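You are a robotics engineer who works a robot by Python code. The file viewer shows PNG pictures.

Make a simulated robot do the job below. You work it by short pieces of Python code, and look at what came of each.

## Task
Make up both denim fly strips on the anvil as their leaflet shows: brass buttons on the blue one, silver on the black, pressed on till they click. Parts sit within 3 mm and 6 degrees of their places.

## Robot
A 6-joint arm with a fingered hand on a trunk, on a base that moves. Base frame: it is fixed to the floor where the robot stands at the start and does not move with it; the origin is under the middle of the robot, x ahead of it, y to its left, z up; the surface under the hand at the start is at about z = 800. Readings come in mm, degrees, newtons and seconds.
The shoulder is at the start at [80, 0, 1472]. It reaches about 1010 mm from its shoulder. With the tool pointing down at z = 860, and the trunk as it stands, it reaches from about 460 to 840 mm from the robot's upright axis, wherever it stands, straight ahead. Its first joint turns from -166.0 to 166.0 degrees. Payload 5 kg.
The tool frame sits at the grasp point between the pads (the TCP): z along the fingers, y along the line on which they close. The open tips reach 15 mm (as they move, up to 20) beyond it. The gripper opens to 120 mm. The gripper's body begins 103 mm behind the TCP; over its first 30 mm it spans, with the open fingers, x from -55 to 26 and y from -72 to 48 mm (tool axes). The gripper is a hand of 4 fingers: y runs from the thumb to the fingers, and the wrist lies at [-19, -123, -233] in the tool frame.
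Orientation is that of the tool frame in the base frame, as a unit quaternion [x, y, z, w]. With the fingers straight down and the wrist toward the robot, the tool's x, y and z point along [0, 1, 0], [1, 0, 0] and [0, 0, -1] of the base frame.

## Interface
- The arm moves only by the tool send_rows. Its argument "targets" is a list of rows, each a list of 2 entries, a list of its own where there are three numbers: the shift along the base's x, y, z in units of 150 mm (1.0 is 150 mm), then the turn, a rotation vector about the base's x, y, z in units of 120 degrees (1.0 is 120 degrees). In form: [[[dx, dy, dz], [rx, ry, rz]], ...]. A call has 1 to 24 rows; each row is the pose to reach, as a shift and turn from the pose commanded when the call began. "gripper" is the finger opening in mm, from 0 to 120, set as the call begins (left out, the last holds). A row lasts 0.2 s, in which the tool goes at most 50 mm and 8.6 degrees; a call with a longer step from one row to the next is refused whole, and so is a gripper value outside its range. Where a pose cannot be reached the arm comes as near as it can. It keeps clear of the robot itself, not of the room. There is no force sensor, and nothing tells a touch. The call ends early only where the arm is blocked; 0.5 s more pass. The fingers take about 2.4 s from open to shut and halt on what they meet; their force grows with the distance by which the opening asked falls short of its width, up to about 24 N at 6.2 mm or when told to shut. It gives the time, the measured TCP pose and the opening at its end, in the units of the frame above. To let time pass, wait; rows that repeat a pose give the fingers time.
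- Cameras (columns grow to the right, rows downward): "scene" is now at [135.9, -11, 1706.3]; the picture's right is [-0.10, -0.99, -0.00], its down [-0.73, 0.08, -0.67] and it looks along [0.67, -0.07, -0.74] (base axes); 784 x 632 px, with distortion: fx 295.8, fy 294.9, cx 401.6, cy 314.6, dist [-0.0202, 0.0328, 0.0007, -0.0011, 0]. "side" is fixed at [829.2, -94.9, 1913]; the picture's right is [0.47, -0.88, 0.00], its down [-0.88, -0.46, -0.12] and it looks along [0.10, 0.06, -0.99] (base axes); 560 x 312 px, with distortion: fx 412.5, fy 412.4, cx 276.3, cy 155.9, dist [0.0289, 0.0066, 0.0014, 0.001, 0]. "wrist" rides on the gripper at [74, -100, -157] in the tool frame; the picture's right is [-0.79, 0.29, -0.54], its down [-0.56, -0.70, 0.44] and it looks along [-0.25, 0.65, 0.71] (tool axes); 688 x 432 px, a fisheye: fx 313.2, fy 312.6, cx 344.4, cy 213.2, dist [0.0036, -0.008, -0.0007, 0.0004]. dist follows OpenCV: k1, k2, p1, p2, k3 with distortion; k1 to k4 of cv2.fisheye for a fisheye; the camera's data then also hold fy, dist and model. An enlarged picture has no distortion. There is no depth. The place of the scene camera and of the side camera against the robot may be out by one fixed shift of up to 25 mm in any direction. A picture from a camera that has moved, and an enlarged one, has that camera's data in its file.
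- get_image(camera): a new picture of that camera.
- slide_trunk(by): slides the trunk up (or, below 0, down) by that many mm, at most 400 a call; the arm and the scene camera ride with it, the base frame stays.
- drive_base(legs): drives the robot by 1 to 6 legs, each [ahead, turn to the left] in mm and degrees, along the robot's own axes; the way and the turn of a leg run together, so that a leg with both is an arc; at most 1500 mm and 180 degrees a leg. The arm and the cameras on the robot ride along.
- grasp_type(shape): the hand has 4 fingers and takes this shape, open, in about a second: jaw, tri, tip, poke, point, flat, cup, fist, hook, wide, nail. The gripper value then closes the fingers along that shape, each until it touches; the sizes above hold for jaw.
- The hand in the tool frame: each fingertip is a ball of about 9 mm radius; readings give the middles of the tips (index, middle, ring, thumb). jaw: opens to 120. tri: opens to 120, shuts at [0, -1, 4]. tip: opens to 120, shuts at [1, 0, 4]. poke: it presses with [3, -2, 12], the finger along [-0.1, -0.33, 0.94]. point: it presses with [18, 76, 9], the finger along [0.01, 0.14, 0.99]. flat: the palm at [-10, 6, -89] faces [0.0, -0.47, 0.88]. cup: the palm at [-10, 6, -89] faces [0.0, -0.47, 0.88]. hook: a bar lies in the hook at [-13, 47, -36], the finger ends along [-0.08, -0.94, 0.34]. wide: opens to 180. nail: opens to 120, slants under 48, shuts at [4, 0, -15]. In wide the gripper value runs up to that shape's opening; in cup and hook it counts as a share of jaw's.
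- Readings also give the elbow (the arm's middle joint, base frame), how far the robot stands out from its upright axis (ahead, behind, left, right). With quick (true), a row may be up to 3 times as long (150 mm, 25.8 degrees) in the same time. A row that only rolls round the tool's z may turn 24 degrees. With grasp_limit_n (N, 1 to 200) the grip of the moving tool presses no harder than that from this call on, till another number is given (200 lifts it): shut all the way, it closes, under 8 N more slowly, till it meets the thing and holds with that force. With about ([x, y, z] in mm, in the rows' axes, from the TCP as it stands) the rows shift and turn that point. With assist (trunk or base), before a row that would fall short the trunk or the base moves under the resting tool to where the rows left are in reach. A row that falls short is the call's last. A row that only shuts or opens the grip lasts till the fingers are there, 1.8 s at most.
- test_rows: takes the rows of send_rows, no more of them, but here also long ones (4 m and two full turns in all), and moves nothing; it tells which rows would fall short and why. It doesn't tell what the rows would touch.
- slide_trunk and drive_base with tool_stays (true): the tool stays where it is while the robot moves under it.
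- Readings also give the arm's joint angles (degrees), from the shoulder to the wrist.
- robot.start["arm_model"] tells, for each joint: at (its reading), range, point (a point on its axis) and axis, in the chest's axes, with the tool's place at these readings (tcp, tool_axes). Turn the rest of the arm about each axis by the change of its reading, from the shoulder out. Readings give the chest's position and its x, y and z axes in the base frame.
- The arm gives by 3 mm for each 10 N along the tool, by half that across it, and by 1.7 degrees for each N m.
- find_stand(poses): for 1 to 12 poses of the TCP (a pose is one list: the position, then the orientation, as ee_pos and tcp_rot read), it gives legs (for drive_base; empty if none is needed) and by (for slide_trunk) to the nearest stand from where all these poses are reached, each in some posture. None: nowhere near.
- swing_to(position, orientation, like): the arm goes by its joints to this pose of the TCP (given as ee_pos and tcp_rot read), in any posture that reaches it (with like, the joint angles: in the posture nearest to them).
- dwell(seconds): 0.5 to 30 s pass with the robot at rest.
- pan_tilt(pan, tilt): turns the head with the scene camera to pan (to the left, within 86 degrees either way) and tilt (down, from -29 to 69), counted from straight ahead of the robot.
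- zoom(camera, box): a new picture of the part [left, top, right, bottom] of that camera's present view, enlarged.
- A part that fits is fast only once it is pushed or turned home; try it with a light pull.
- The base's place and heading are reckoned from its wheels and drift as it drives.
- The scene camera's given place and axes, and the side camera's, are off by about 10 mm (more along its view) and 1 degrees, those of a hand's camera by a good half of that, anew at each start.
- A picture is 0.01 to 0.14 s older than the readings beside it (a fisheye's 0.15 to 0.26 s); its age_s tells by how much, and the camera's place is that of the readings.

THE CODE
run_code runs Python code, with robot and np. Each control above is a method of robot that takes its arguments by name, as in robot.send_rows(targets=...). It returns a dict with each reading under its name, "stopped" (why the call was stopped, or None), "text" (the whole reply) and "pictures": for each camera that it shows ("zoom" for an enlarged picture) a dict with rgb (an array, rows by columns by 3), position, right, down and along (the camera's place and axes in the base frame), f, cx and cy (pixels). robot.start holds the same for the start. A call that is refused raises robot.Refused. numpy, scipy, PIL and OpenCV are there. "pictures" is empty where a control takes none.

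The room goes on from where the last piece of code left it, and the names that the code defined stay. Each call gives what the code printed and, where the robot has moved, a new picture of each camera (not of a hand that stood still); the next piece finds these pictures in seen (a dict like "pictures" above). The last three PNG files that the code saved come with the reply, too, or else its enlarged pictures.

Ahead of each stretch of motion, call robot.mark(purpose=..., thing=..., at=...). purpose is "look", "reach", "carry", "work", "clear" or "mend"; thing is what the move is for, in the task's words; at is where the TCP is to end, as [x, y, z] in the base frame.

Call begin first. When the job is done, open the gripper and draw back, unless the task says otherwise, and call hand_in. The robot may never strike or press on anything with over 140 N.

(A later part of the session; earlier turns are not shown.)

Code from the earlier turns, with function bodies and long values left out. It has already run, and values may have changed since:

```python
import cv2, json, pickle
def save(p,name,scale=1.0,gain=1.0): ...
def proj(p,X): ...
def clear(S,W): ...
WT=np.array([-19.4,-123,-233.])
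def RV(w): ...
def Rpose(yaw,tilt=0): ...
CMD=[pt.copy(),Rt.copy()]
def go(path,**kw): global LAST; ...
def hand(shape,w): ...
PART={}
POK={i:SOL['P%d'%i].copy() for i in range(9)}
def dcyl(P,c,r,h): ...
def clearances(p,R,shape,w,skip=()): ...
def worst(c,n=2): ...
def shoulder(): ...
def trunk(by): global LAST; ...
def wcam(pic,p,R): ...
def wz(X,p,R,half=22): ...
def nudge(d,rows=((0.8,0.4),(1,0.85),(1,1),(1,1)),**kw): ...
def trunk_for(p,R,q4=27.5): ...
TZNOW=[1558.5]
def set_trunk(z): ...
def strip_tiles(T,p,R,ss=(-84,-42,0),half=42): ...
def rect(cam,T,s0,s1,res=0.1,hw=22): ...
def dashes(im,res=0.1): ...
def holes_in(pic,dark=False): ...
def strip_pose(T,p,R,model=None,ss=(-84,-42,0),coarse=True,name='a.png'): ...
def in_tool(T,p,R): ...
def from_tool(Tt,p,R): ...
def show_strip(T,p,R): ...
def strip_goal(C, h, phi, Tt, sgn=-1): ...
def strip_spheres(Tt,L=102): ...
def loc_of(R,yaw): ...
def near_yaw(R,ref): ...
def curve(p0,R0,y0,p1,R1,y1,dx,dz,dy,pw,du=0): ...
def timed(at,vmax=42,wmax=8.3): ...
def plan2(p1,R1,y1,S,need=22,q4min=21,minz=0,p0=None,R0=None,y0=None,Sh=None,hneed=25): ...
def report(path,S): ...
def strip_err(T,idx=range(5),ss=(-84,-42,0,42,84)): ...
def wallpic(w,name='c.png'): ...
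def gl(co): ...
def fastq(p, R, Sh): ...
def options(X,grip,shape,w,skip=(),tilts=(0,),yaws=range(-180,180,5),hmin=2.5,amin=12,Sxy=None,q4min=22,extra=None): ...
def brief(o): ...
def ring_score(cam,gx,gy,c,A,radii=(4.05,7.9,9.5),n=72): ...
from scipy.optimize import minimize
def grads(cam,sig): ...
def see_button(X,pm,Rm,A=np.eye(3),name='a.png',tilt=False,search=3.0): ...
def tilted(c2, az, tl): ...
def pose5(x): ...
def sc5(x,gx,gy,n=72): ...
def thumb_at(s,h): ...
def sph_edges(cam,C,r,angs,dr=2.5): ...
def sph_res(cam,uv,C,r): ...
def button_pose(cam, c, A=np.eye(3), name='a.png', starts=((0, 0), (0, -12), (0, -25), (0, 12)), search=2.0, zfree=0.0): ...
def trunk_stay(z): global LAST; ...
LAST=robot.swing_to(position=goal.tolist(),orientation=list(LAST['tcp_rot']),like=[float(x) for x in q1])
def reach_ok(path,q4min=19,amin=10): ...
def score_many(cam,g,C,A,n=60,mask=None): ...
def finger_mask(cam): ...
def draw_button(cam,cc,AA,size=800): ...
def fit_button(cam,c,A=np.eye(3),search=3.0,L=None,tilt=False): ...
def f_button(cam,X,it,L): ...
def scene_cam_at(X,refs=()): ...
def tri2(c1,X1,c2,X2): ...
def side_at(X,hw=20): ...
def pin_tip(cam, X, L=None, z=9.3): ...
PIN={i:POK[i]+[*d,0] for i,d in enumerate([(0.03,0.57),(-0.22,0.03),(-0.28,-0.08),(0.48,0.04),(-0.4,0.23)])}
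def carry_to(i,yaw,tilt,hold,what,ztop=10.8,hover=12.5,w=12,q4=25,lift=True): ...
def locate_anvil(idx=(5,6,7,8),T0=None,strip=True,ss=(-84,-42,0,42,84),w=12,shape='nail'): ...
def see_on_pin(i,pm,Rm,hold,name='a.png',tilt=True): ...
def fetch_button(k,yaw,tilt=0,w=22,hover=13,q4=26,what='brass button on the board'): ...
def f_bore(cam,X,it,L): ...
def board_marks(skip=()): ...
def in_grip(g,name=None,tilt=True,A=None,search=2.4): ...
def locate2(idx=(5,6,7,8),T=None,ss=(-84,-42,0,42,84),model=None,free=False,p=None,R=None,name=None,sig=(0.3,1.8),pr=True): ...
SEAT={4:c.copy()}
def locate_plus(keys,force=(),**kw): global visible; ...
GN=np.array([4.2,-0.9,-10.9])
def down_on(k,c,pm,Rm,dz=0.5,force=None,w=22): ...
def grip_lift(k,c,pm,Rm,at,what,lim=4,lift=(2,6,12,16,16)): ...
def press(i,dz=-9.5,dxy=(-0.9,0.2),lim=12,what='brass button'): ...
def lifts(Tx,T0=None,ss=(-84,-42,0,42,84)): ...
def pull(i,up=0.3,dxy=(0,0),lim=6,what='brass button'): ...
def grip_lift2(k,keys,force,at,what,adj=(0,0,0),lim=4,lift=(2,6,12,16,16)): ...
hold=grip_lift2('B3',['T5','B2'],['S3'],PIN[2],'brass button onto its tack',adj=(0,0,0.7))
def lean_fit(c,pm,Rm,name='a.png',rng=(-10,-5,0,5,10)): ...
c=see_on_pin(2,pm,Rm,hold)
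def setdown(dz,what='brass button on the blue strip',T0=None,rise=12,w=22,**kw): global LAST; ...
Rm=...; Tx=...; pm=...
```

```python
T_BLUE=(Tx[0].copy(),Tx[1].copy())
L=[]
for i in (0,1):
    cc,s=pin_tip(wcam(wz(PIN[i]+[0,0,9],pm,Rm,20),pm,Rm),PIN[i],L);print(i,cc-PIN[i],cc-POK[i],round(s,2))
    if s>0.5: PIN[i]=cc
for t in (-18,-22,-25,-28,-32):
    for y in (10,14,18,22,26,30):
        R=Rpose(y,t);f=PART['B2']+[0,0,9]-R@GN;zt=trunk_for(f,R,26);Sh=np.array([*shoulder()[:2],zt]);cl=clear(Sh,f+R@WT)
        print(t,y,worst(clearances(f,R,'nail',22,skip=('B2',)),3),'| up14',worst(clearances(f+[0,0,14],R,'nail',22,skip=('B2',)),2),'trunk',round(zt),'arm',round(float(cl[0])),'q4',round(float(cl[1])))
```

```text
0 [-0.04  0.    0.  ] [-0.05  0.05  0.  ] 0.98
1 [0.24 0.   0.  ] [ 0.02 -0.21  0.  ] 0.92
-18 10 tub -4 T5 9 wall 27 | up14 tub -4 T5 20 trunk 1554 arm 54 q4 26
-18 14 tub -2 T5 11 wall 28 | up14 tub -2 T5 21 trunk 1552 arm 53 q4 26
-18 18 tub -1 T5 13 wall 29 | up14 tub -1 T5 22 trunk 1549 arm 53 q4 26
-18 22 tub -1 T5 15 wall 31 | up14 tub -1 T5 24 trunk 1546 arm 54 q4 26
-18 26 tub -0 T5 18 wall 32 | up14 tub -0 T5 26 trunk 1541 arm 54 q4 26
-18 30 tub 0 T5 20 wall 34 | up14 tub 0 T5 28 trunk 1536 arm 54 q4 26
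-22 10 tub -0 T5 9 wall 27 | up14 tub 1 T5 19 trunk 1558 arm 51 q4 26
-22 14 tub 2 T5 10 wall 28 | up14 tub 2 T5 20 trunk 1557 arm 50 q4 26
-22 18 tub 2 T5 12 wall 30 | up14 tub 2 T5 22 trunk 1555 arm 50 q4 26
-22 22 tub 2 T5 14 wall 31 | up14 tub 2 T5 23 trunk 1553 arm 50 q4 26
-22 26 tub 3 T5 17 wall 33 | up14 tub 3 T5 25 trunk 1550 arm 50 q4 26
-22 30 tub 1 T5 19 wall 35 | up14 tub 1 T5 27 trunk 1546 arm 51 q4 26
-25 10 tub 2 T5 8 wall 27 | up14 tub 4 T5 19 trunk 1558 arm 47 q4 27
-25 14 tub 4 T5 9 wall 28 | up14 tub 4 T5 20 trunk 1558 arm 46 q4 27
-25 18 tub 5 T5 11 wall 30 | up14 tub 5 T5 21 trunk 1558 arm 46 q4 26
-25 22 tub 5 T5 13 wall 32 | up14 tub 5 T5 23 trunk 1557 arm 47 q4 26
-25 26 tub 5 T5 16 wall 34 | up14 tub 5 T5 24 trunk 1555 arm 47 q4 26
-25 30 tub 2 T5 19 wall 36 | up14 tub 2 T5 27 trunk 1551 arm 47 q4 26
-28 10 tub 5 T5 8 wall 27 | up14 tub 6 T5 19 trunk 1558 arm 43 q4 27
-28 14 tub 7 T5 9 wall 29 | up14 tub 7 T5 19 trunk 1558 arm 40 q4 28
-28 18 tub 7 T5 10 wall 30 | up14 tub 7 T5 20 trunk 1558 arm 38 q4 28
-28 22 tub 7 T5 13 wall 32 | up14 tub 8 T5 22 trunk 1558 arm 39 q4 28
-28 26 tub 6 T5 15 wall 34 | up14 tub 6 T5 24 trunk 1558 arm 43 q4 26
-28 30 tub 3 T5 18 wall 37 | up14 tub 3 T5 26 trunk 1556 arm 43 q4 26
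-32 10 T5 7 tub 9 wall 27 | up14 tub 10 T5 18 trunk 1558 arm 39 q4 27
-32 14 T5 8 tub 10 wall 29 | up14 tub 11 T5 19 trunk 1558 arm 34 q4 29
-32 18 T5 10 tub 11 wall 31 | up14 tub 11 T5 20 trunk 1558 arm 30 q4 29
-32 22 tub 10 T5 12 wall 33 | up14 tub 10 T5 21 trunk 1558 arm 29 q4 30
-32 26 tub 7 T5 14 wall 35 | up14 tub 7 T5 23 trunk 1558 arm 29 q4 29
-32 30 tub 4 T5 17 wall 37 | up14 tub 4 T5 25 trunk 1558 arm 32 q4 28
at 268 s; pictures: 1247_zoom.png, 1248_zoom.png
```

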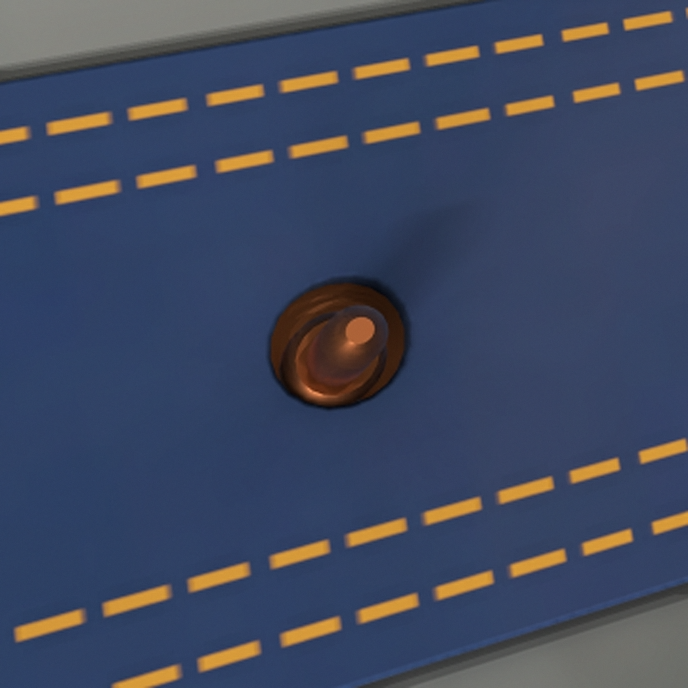

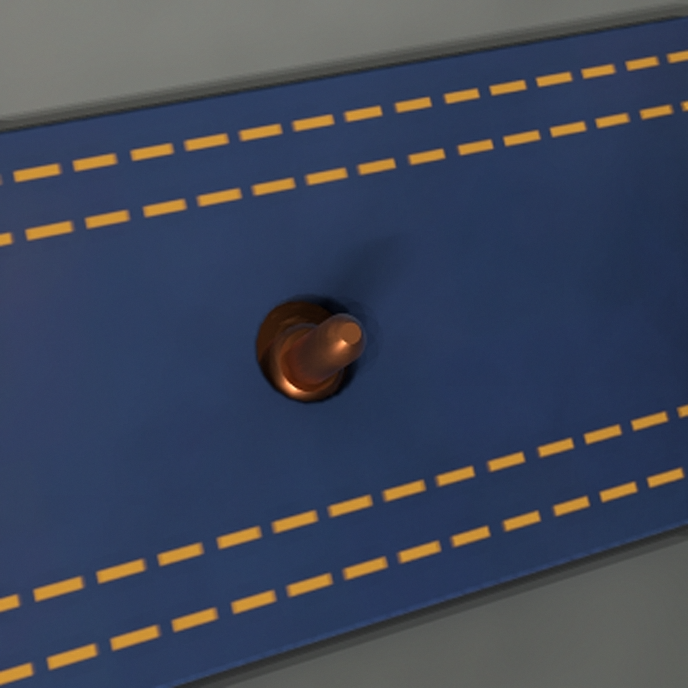

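```python
_clearances0=clearances
def clearances(p,R,shape,w,skip=()):
    out=_clearances0(p,R,shape,w,skip);S=hand(shape,w);P=S[:,:3]@R.T+p;r=S[:,3]
    for i,c_ in PIN.items():
        if 'P%d'%i in skip or np.linalg.norm((c_-p)[:2])<12: continue
        out['P%d'%i]=((dcyl(P,c_,10,11.3) if i in SEAT else dcyl(P,c_,1.8,9.3))-r).min()
    return out
GN0=np.array([4.2,-0.9,-10.9]);GNT=np.array([5.0,-0.9,-10.9])
print('down in tool',Rpose(21,-28).T@[0,0,-1])
print('P0',brief(options(PIN[0]+[0,0,11],GNT,'nail',21,(),tilts=(-28,),yaws=range(25,120,5))))
print('P1',brief(options(PIN[1]+[0,0,11],GNT,'nail',21,(),tilts=(-28,),yaws=range(25,120,5))))
for y in (45,55,65):
    R=Rpose(y,-28);f=PIN[0]+[0,0,9]-R@GNT;print(y,worst(clearances(f,R,'nail',21),4))
GN=GNT
fetch_button('B2',21,-28)
pm,Rm=locate_plus(None,force=('B2',),shape='nail',w=22,nmax=12)
c=see_button(PART['B2']+[0,0,9],pm,Rm);print(pm-CMD[0])
```

```text
down in tool [0.47 0.   0.88]
P0 
   tilt -28: 30(wall5 a14 z1484) 35(wall8 a26 z1500) 40(wall12 a26 z1508) 45(wall15 a30 z1516) 50(wall16 a36 z1524) 55(wall17 a30 z1524) 60(wall18 a27 z1524) 65(P116 a43 z1532) 70(P113 a46 z1532) 75(P111 a35 z1524) 80(P19 a44 z1524) 85(P17 a39 z1516) 90(P15 a38 z1508) 95(P14 a39 z1500) 100(P14 a43 z1492) 105(P14 a52 z1484) 110(P15 a44 z1468) 115(P16 a43 z1452)
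P1 
   tilt -28: 30(wall5 a31 z1516) 35(wall8 a30 z1524) 40(wall12 a33 z1532) 45(wall15 a39 z1540) 50(P214 a32 z1540) 55(P212 a43 z1548) 60(P210 a42 z1548) 65(P28 a44 z1548) 70(P26 a49 z1548) 75(P24 a40 z1540)
45 wall 15 P1 24 P2 46 box 56
55 wall 17 P1 20 box 36 P2 39
65 P1 15 wall 19 box 26 P2 32
trunk 81.8 pos [1020.2, 172.8, 908.5] err [1.44 0.19 2.3 ] chest z 1558.8 q [-26.6, 37.7, 0.0, 38.6, -37.9, -66.7, 82.2] None
final tub 7 T5 13 wall 32 arm (array(40.47), np.float64(27.072582044603596)) at hover (array(30.28), np.float64(35.42156151648004)) drop 0
plan (dx,dz,dyaw,pw) (-20, 50, 0, 3) short by 0 arm 16 hand 7 q4 35 q6 68
(16, 15.7, [11, 15, 20, 24, 27, 29, 31, 32, 32, 32, 32, 32, 32, 32, 32, 32], 7) (14, 'tub', 6.7)
reach: arm 16 q4 35..77 True
t 273.6 pos [1056.2 -325.1  830.4] err [2.63 1.55 4.28] rot err [ 0.32 -0.09 -0.39] width 22.8 stopped None chest z 1558.5 q [26.7, 29.0, 0.0, 36.5, 15.2, -21.3, -60.7]
  tips [3.9, 19.4, -16.0] [2.4, -21.2, -16.9]
locate n 7 of 7 corr [-0.22  0.01 -0.07 -1.47 -3.41 -2.06] sd [0.16 0.09 0.25] rms 0.97
button - expected [-0.26  0.12  0.  ] in tool [14.21 -1.63  1.45] score 0.75
[ 1.16 -1.86  2.22]
at 274 s; pictures: scene, wrist, side, b.png, a.png
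```

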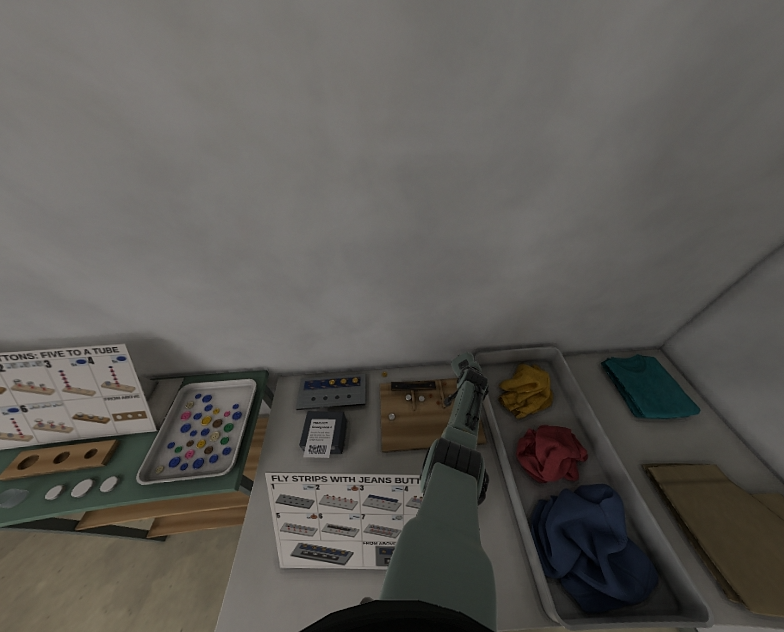

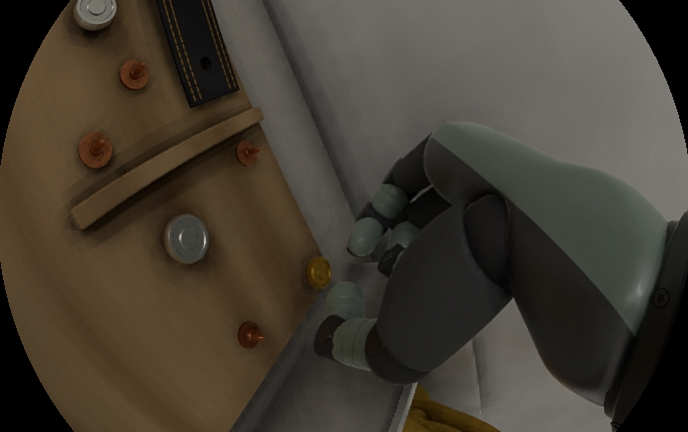

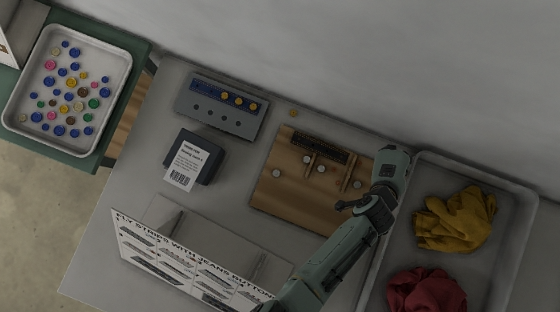

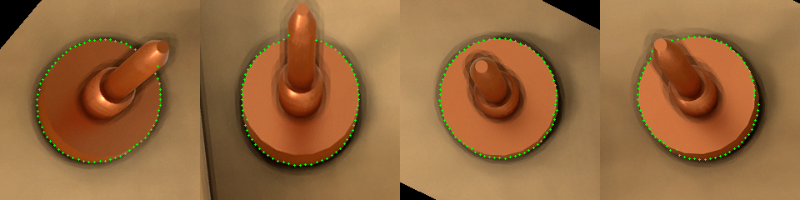

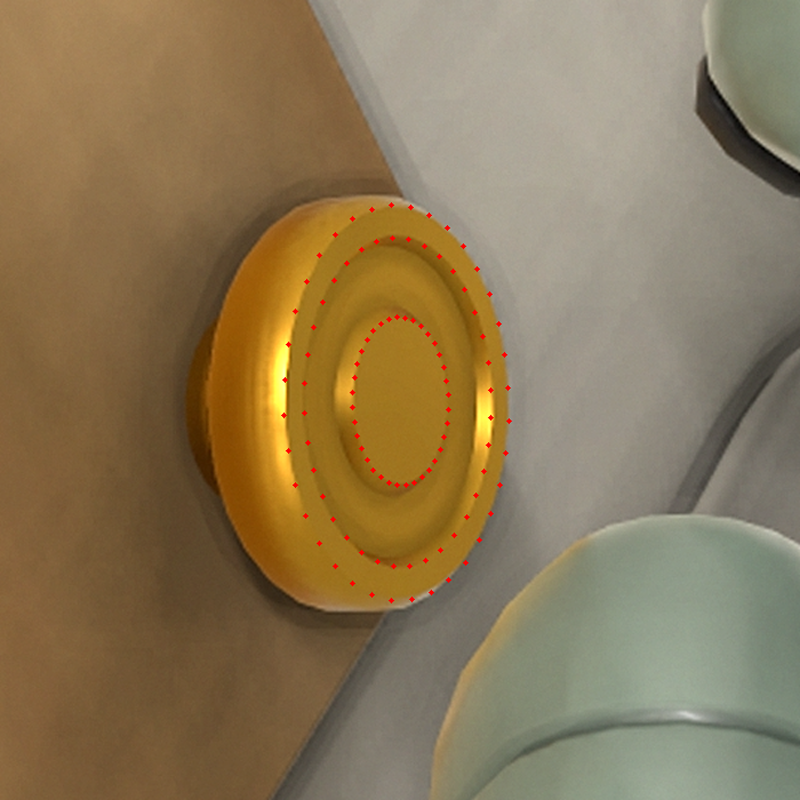

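```python
down_on('B2',c,pm,Rm,dz=0.2)
pm,Rm=locate_plus(['T5','T6','T7','T8','S3'],force=('B2',),shape='nail',w=22,nmax=12)
c=see_button(PART['B2']+[0,0,9],pm,Rm);print(pm-CMD[0],'to go',(c-Rm@GN)-pm)
```

```text
reach: arm 30 q4 28..34 True
t 274.7 pos [1052.1 -323.2  813.9] err [0.01 1.49 2.8 ] rot err [ 0.32 -0.09 -0.39] width 22.8 stopped None chest z 1558.5 q [26.7, 31.0, 0.0, 29.8, 19.1, -16.8, -64.9]
  tips [3.9, 19.4, -16.0] [2.4, -21.2, -16.9]
locate n 6 of 6 corr [-0.52  0.14  0.01 -0.31 -3.23  1.93] sd [0.13 0.09 0.18] rms 0.73
button - expected [-0.01  0.06  0.  ] in tool [ 5.55  0.62 -8.16] score 0.65
[-0.3  -1.74  4.73] to go [ 1.7  -0.22 -2.68]
at 275 s; pictures: scene, wrist, side, b.png, a.png
```

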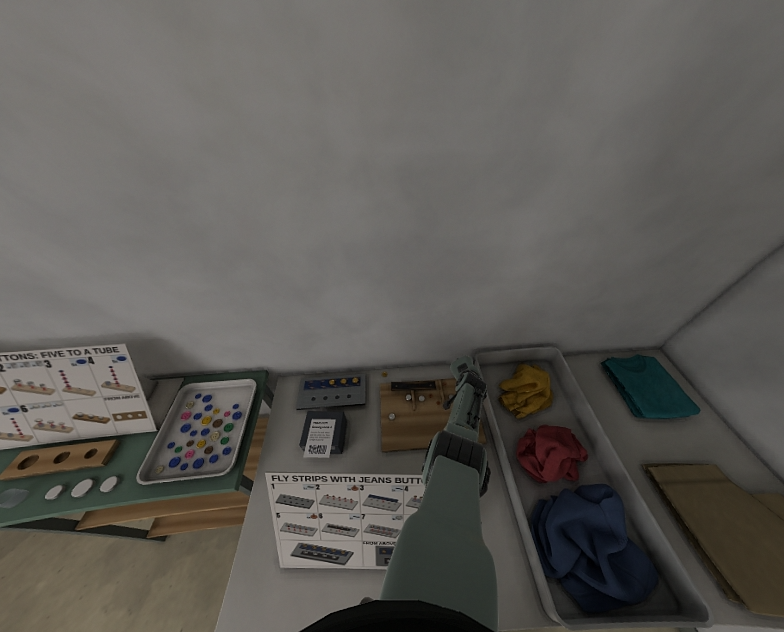

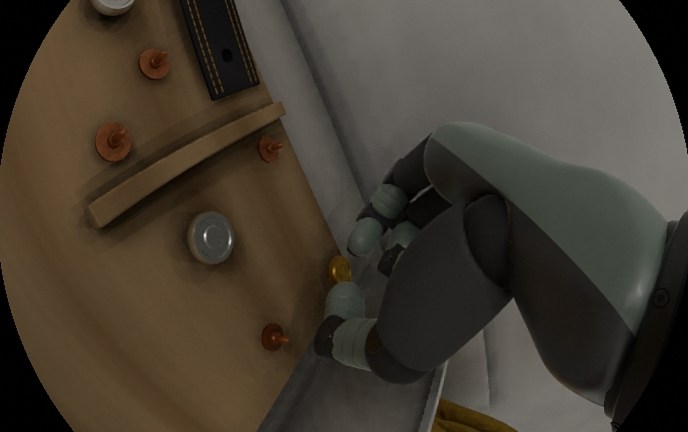

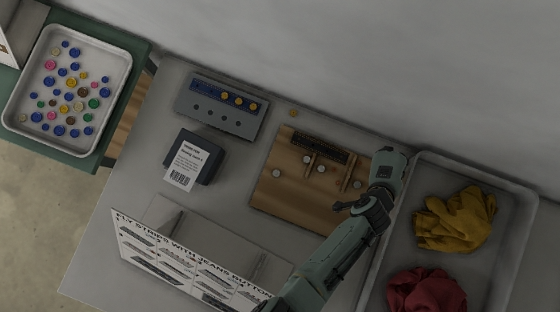

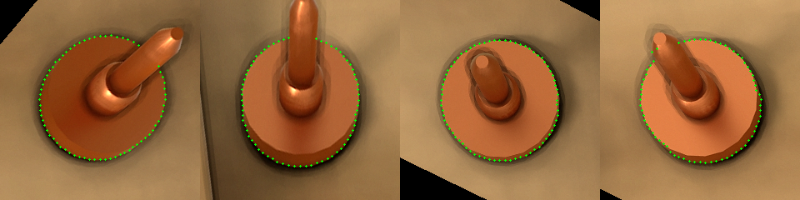

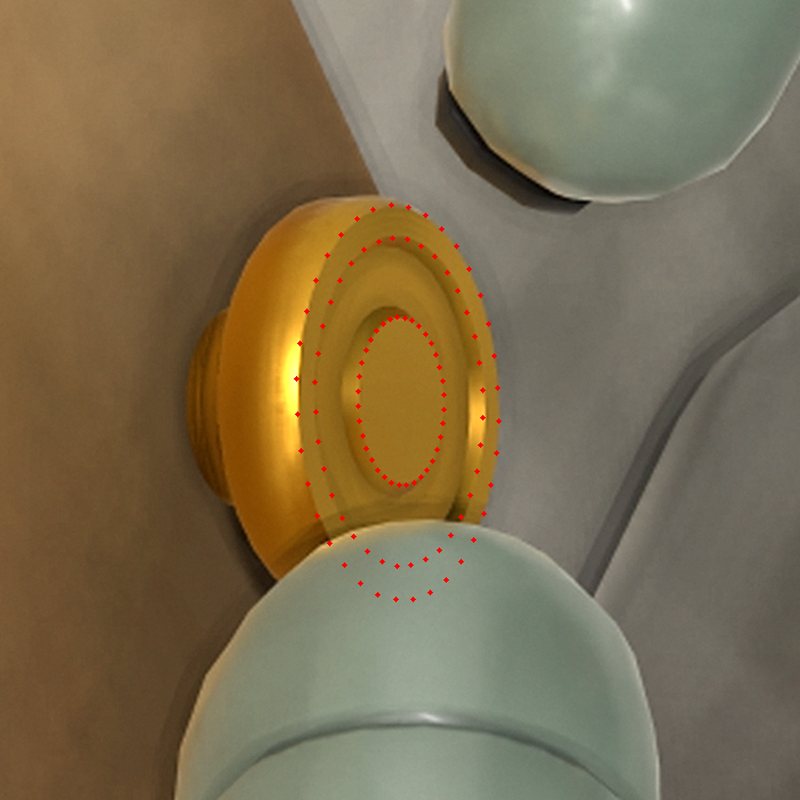

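```python
d=(c-Rm@GN)-pm
nudge(d*[0.7,0.7,0.7],rows=((1,0.8),(1,1),(1,1),(1,1)))
pm,Rm=locate_plus(['T5','T6','T7','T8','S3'],force=('B2',),shape='nail',w=22,nmax=12)
c=see_button(PART['B2']+[0,0,9],pm,Rm);print(pm-CMD[0],'to go',(c-Rm@GN)-pm)
```

```text
t 275.6 pos [1053.3 -324.3  811. ] err [0.01 0.55 1.78] rot err [ 0.32 -0.09 -0.39] width 22.8 stopped None chest z 1558.5 q [26.7, 32.1, 0.0, 27.2, 20.8, -15.4, -66.6]
  tips [3.9, 19.4, -16.0] [2.4, -21.2, -16.9]
locate n 6 of 6 corr [-0.26 -0.1  -0.05 -0.54 -2.66  1.22] sd [0.16 0.1  0.2 ] rms 0.76
button - expected [-0.12  0.13  0.  ] in tool [  4.72  -0.14 -11.77] score 0.64
[-0.53 -2.11  3.  ] to go [0.66 0.41 0.9 ]
at 276 s; pictures: scene, wrist, side, b.png, a.png
```

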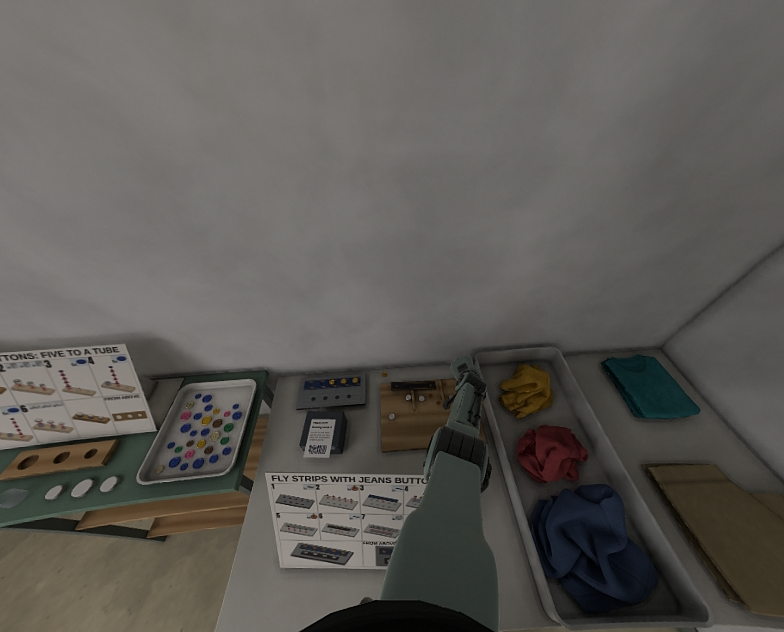

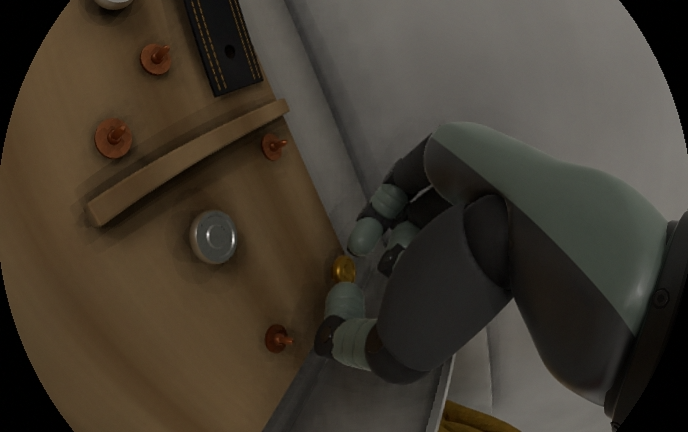

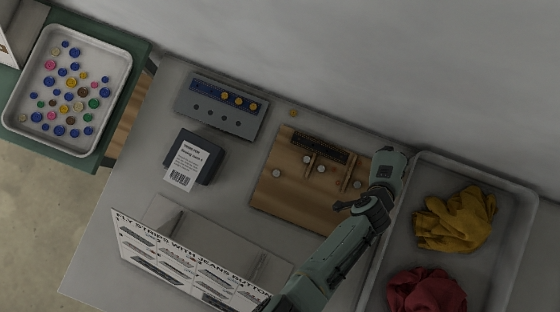

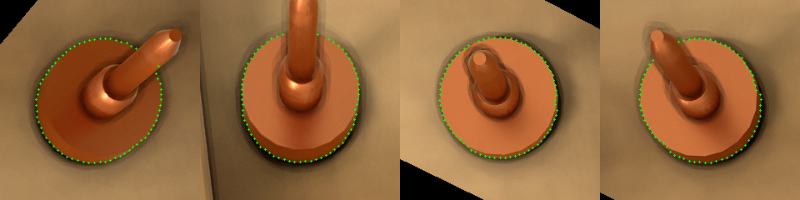

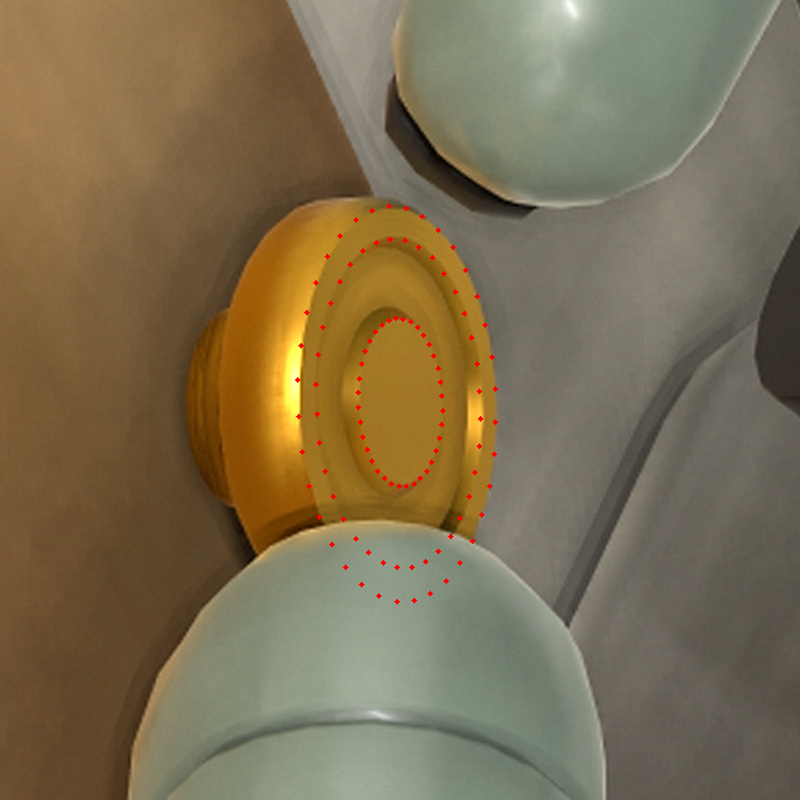

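```python
hold=grip_lift2('B2',['T5','T6','T7','T8','S3'],[],PIN[0],'brass button onto its tack',adj=(0.3,0.2,0.5),lift=(2,5,8,8))
```

```text
t 277.1 pos [1055.2 -325.1  813.1] err [ 1.61 -0.45  3.38] rot err [ 0.32 -0.09 -0.39] width 14.1 stopped None chest z 1558.5 q [26.7, 31.9, 0.0, 27.7, 20.4, -15.7, -66.2]
  tips [4.8, 14.2, -14.9] [2.8, -18.0, -16.7]
locate n 5 of 5 corr [-0.1   0.29 -0.02 -2.34 -1.61 -0.71] sd [0.22 0.14 0.36] rms 0.81
button - expected [-1.67  0.55  0.  ] in tool [  5.51  -1.66 -11.94] score 0.44
  free lean: shift [-0.03  0.09] axis leans to x 0.4 y 0.5 deg score 0.44 -> 0.44
  t 277.1 in grip [  5.45  -1.67 -11.91] score 0.44
t 278.1 pos [1051.6 -324.1  820.6] err [-1.99  0.55  2.88] rot err [ 0.39 -0.04 -0.56] width 12.3 stopped None chest z 1558.5 q [26.8, 29.8, 0.0, 33.0, 17.2, -18.9, -62.8]
  tips [4.8, 14.2, -14.9] [2.4, -18.3, -15.8]
  free lean: shift [-0.02 -0.09] axis leans to x -0.2 y 1.0 deg score 0.42 -> 0.44
  t 278.1 in grip [  5.92  -2.39 -12.15] score 0.42
hold [  5.39  -1.67 -11.04] g1 [  5.45  -1.67 -11.91] g2 [  5.92  -2.39 -12.15]
at 278 s; pictures: scene, wrist, side, a.png
```

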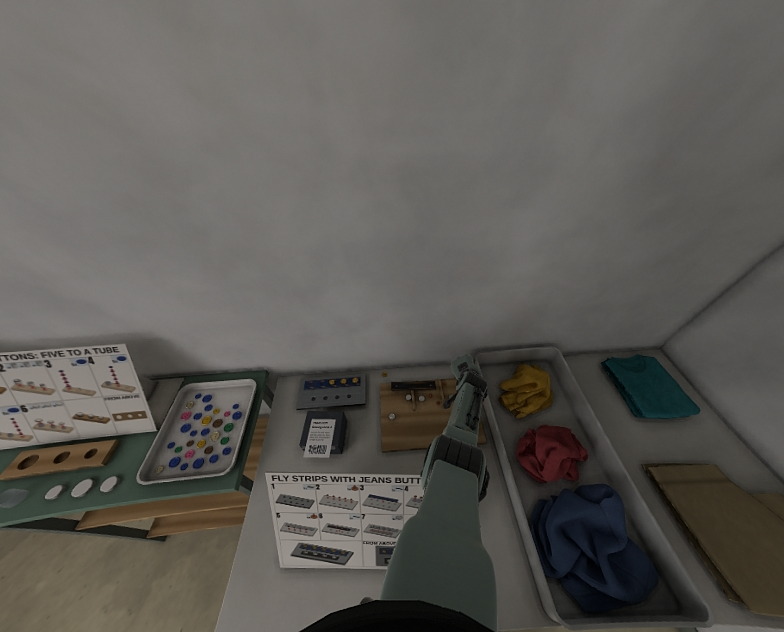

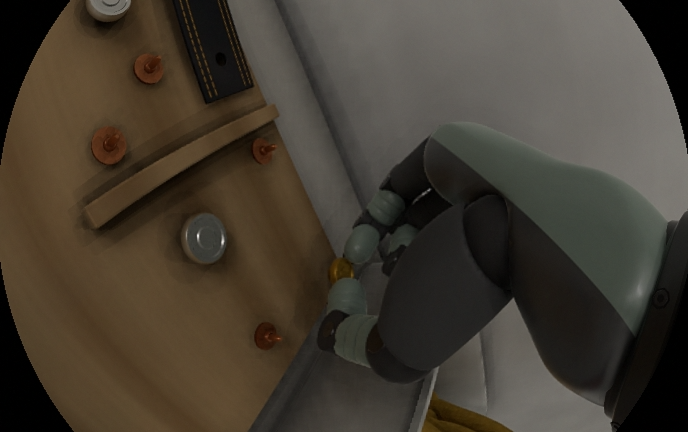

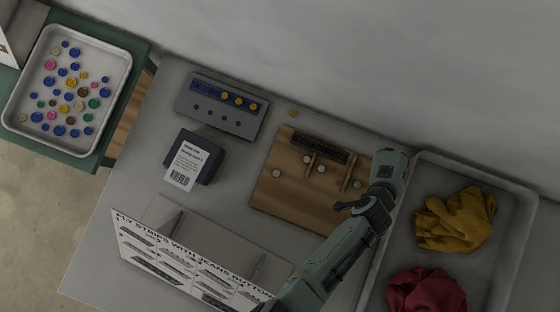

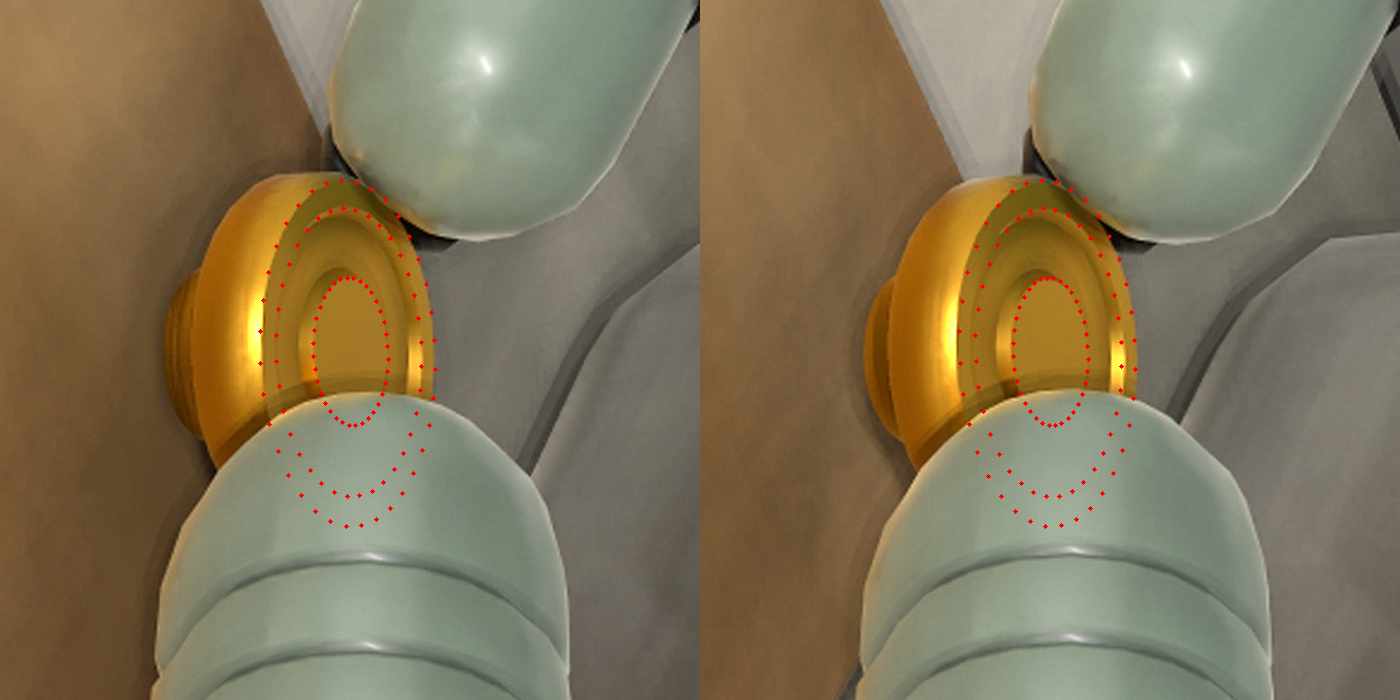

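```python
PART.pop('B2');hold=np.array([5.3,-1.5,-10.8])
carry_to(0,62,-28,hold,'brass button onto its tack',ztop=11.2,hover=10.0)
pm,Rm,Tx=locate2(name='b.png')
c=see_on_pin(0,pm,Rm,hold)
```

```text
final wall 18 P1 18 arm (array(36.1), np.float64(25.000000000000114)) at hover (array(27.43), np.float64(31.945239259905275)) drop 30.389413350434324
plan (dx,dz,dyaw,pw) (0, 30, 20, 3) short by 0 arm 28 hand 9 q4 31 q6 57
(17, 27.8, [35, 36, 37, 34, 30, 26, 22, 19, 17, 16, 15, 15, 15, 16, 17, 18, 19], 21)
reach: arm 28 q4 33..47 True
t 282.1 pos [1020.2  256.6  863.5] err [ 1.18 -0.41  3.72] rot err [0.28 0.03 0.16] width 11.1 stopped None chest z 1558.5 q [-25.2, 33.8, 0.0, 34.2, -5.1, -22.8, -34.5]
  tips [5.5, 13.9, -14.3] [2.2, -17.0, -16.6]
trunk -30.4 pos [1018.6, 255.9, 834.2] err [-0.42 -1.11  4.82] chest z 1528.2 q [-25.2, 33.8, 0.0, 33.9, -5.1, -22.6, -34.6] None
rims [5, 6] dashes [35, 29, 24] corr [-0.38 -0.09 -0.08  3.19 -0.34 -1.61] sd [0.1  0.09 0.08] strip change [-0.   -0.   -0.06 -0.51 -0.02  0.  ] med 0.14
  free lean: shift [-0.06  0.36] axis leans to x -4.0 y 7.4 deg score 0.27 -> 0.48
button top - pin base [-1.12 -1.62 24.38] in tool [  7.52  -2.89 -11.99] score 0.27 | pose - cmd [ 2.76 -1.45  3.21]
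at 283 s; pictures: scene, wrist, side, b.png, a.png
```

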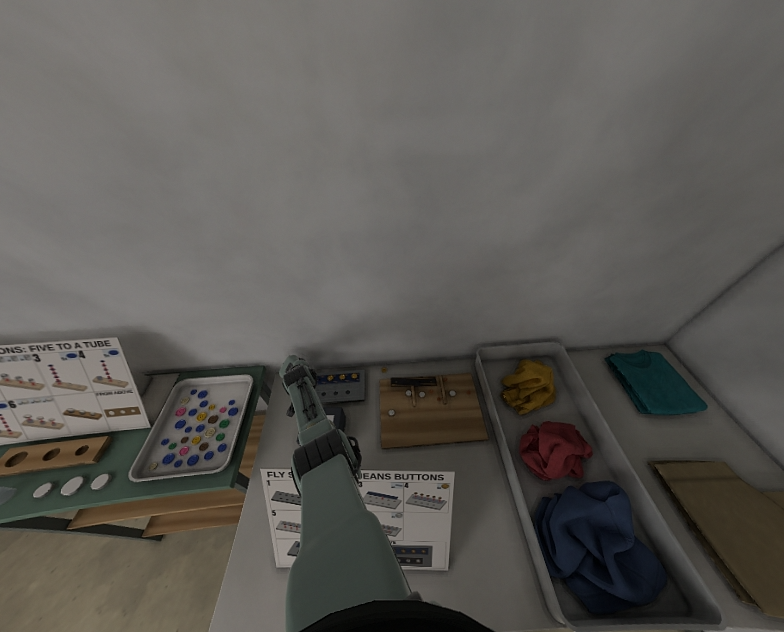

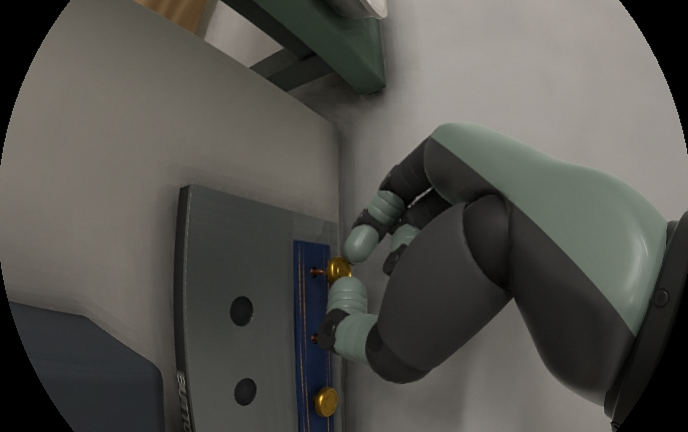

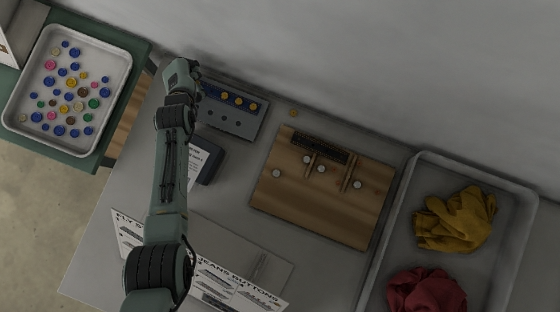

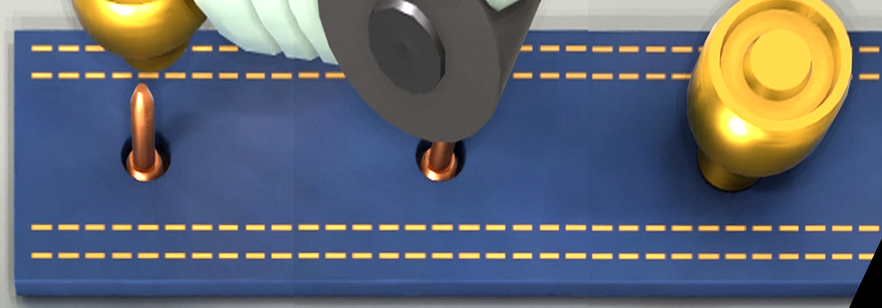

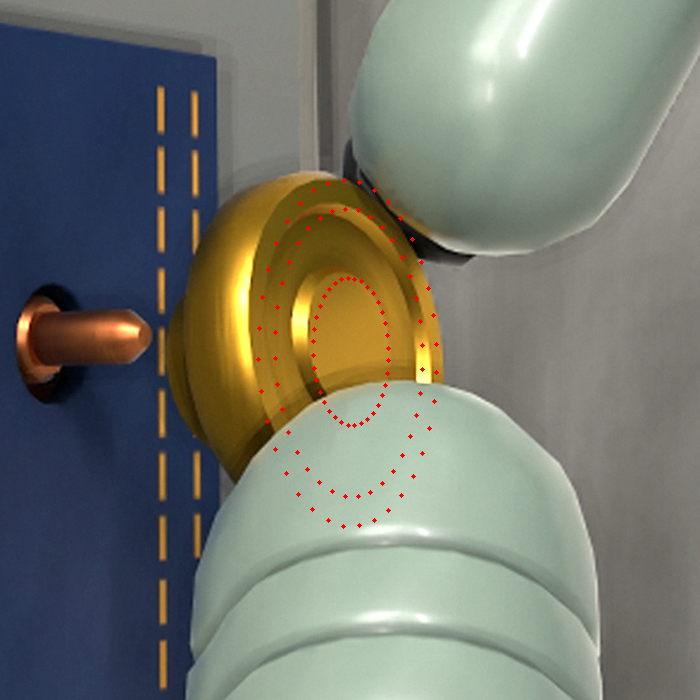

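```python
print(LAST['time'])
cc,A=lean_fit(c,pm,Rm,rng=(-14,-7,0,7,14))
cam=wcam(wz(cc,pm,Rm,32),pm,Rm);o=cam['position'];d=(cc-o)/np.linalg.norm(cc-o)
for t in (0,1,2,3,4):
    q=cc+d*t;print(t,'top in tool',(q-pm)@Rm,'cap mid',(q-2.2*A[:,2]-pm)@Rm,'top-pin',q-PIN[0],'mouth-pin',q-9*A[:,2]-PIN[0])
tp,s=pin_tip(cam,PIN[0]);print('pin',tp-PIN[0],s, 'axis in tool',A[:,2]@Rm)
```

```text
283.2
lean fit: scores [0.42 0.39 0.38 0.36 0.33] axis leans to x -14.0 y 5.8 in tool [  8.7   -3.15 -12.61]
0 top in tool [  8.7   -3.15 -12.61] cap mid [  9.19  -3.09 -10.47] top-pin [-2.41 -1.22 24.38] mouth-pin [-0.21 -2.14 15.7 ]
1 top in tool [  8.34  -2.64 -11.83] cap mid [ 8.83 -2.59 -9.68] top-pin [-1.57 -1.1  23.86] mouth-pin [ 0.63 -2.01 15.18]
2 top in tool [  7.99  -2.14 -11.04] cap mid [ 8.47 -2.08 -8.9 ] top-pin [-0.73 -0.97 23.33] mouth-pin [ 1.47 -1.88 14.65]
3 top in tool [  7.63  -1.63 -10.26] cap mid [ 8.12 -1.57 -8.11] top-pin [ 0.11 -0.84 22.81] mouth-pin [ 2.31 -1.76 14.13]
4 top in tool [ 7.27 -1.13 -9.47] cap mid [ 7.76 -1.07 -7.32] top-pin [ 0.95 -0.72 22.28] mouth-pin [ 3.15 -1.63 13.6 ]
pin [-1.2   0.04  0.  ] 0.8698891791604513 axis in tool [-0.22 -0.03 -0.97]
at 283 s; pictures: a.png
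```

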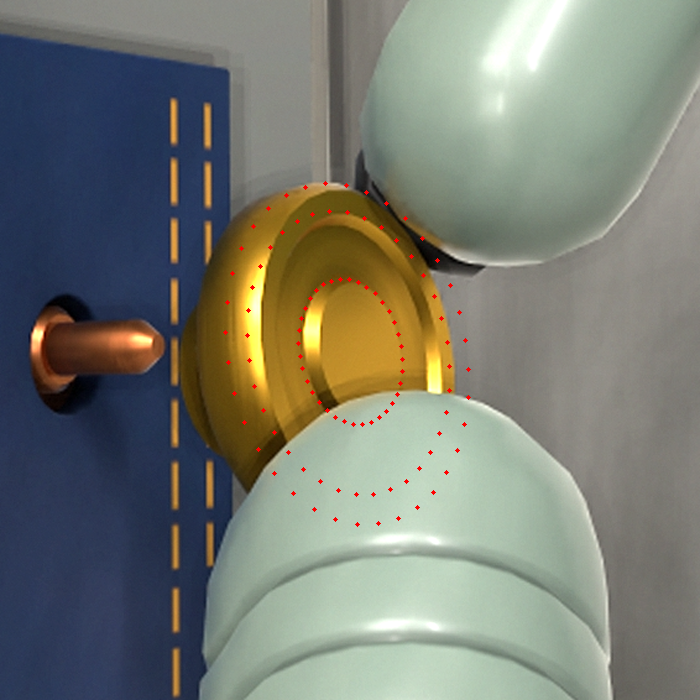

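```python
def refine(cam,c,lean,free_range=False):
    ppm=cam['f']/np.linalg.norm(c-cam['position']);mask=finger_mask(cam);g1=grads(cam,max(0.16*ppm,1.0));g2=grads(cam,max(0.11*ppm,0.9))
    x0=np.array([0,0,-lean[1],lean[0]],float)
    for g in (g1,g2): f=minimize(lambda x:-score_many(cam,g,(c+[*x[:2],0])[None],RV([x[2],x[3],0]),120,mask)[0],x0,method='Nelder-Mead',options=dict(initial_simplex=np.vstack([x0,x0+np.diag([.15,.15,2,2])]),xatol=0.01,fatol=1e-5));x0=f.x
    return c+[*x0[:2],0],RV([x0[2],x0[3],0]),-f.fun
cam=wcam(wz(c,pm,Rm,32),pm,Rm);o=cam['position'];d=(c-o)/np.linalg.norm(c-o);best=None
for t in (2.0,):
    for dl in ((-4,7.4),(-6,5),(-3,4),(-6,9),(-8,7)):
        for dx in (0,0.4,-0.4):
            r=refine(cam,c+d*t+[dx,0.36,0],dl)
            if best is None or r[2]>best[2]: best=r
cc,A,s=best;print(s,np.degrees(A[:2,2]));save(draw_button(cam,cc,A,700),'a.png',1)
d=(cc-o)/np.linalg.norm(cc-o)
for t in (-1,0,1,2):
    q=cc+d*t;print(t,'top in tool',(q-pm)@Rm,'cap mid',(q-2.2*A[:,2]-pm)@Rm,'top-pin',q-PIN[0],'mouth-pin',q-9*A[:,2]-PIN[0])
print('axis in tool',A[:,2]@Rm)
# pin tip pixel, by hand, against its expected place
im=np.clip(cam['rgb']*1.7,0,255).astype(np.uint8).copy()
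for z in (0,1.84,9.3):
    u=proj(cam,PIN[0]+[0,0,z])[0];cv2.circle(im,(int(u[0]),int(u[1])),2,(0,255,0),-1)
th=np.radians(np.arange(0,360,10));D=np.c_[np.cos(th),np.sin(th),0*th]@A.T
for u in proj(cam,cc-9*A[:,2]+5*D): cv2.circle(im,(int(u[0]),int(u[1])),1,(255,0,0),-1)
save(im,'b.png',1.3)
```

```text
0.5049675870770148 [-4.31  6.79]
-1 top in tool [  7.53  -2.14 -11.4 ] cap mid [ 8.32 -2.29 -9.35] top-pin [-0.53 -1.08 23.86] mouth-pin [ 0.15 -2.15 14.95]
0 top in tool [  7.17  -1.64 -10.62] cap mid [ 7.96 -1.79 -8.57] top-pin [ 0.31 -0.96 23.34] mouth-pin [ 0.99 -2.02 14.43]
1 top in tool [ 6.82 -1.13 -9.83] cap mid [ 7.6  -1.28 -7.78] top-pin [ 1.15 -0.83 22.81] mouth-pin [ 1.83 -1.9  13.9 ]
2 top in tool [ 6.46 -0.62 -9.05] cap mid [ 7.25 -0.77 -7.  ] top-pin [ 2.   -0.71 22.29] mouth-pin [ 2.67 -1.77 13.38]
axis in tool [-0.36  0.07 -0.93]
at 283 s; pictures: a.png, b.png
```

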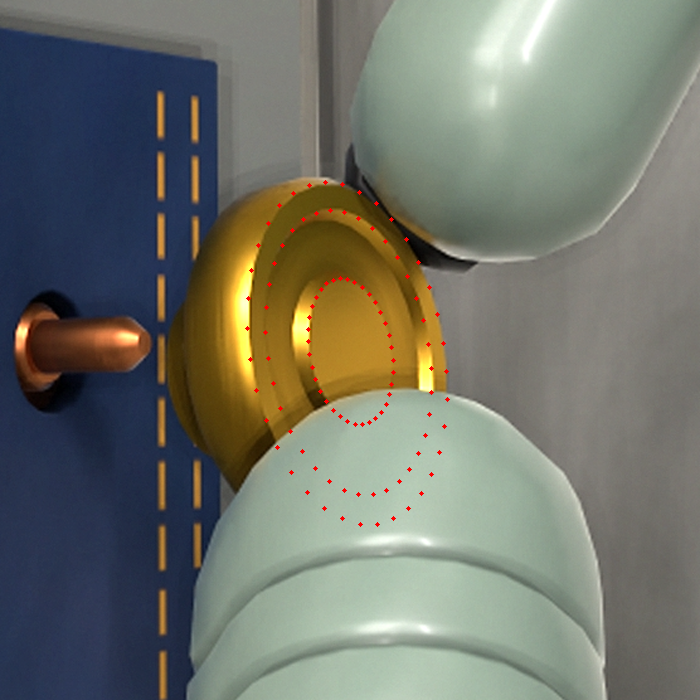

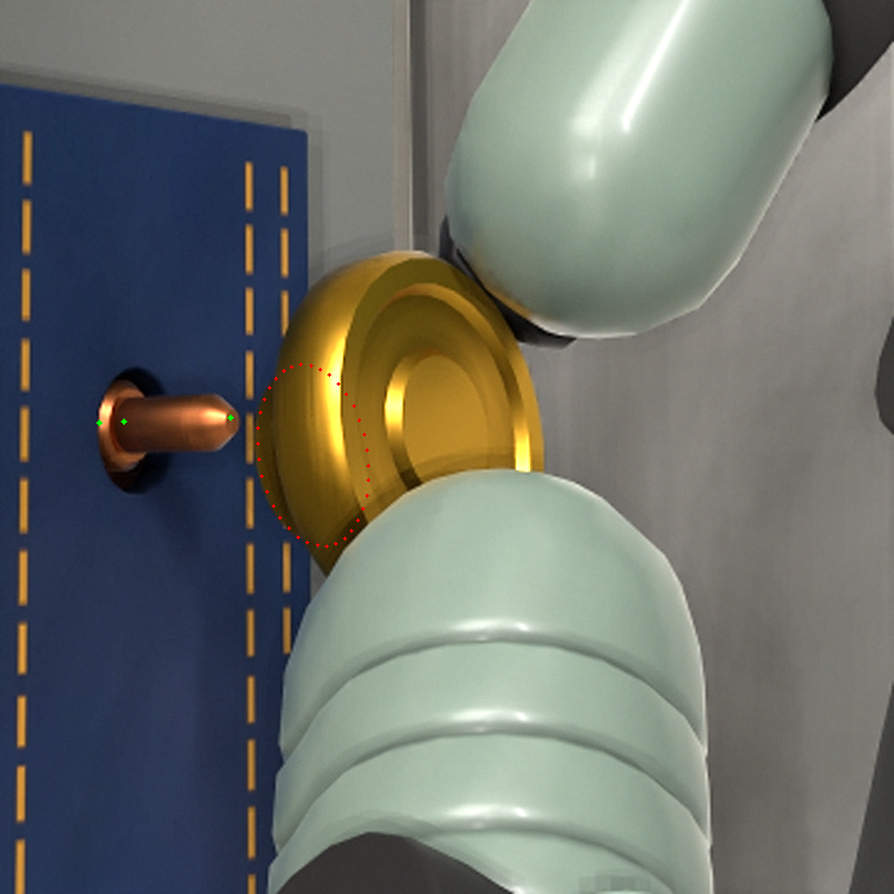

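```python
print('width',LAST['width'],LAST['fingertips'][0],LAST['fingertips'][3])
top=cc+d*0.5;hold=(top-pm)@Rm;AH=Rm.T@A
mouth=top-9*A[:,2]
def held_pose(i,hold,AH,pm,Rm,ymid=-1.5,name='a.png'):
    c0=pm+Rm@hold;cam=wcam(wz(c0,pm,Rm,32),pm,Rm);n=np.degrees((Rm@AH)[:2,2]);best=None
    for dl in ((0,0),(2,0),(-2,0),(0,2),(0,-2)):
        for dx in ((0,0),(0.4,0),(-0.4,0),(0,0.4),(0,-0.4)):
            if dl!=(0,0) and dx!=(0,0): continue
            r=refine(cam,c0+[*dx,0],n+dl)
            if best is None or r[2]>best[2]: best=r
    cc,A,s=best;o=cam['position'];dd=(cc-o)/np.linalg.norm(cc-o)
    t=(ymid-((cc-2.2*A[:,2]-pm)@Rm)[1])/(dd@Rm)[1];top=cc+dd*t
    print('score %.2f lean'%s,np.degrees(A[:2,2]),'t %.2f'%t,'top in tool',(top-pm)@Rm,'top-pin',top-PIN[i],'mouth-pin',top-9*A[:,2]-PIN[i],'| pose-cmd',pm-CMD[0])
    if name: save(draw_button(cam,cc,A,700),name,1)
    return top,A
dm=PIN[0]+[0,0,10.6]-mouth;print(dm)
nudge(dm*[0.9,0.9,1],rows=((0.9,0.5),(1,1),(1,1),(1,1)))
pm,Rm,Tx=locate2()
top,A=held_pose(0,hold,AH,pm,Rm)
```

```text
width 11.1 [5.5, 13.9, -14.3] [2.2, -17.0, -16.6]
[-1.41  1.96 -3.56]
t 284.2 pos [1017.7  259.1  828.9] err [-0.05  0.33  3.08] rot err [0.28 0.03 0.16] width 11.1 stopped None chest z 1528.2 q [-25.4, 34.6, 0.0, 31.9, -5.9, -21.3, -33.6]
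  tips [5.5, 13.9, -14.3] [2.7, -18.9, -15.9]
rims [5, 6] dashes [22, 28, 23] corr [-0.32 -0.06 -0.04  2.33 -1.41  0.02] sd [0.11 0.09 0.1 ] strip change [-0.   -0.   -0.08 -0.52 -0.04  0.  ] med 0.14
score 0.51 lean [-4.51  7.14] t -0.05 top in tool [  6.98  -1.34 -10.24] top-pin [-1.    1.26 19.44] mouth-pin [-0.29  0.14 10.54] | pose-cmd [ 2.28 -1.08  3.1 ]
at 284 s; pictures: scene, wrist, side, a.png
```

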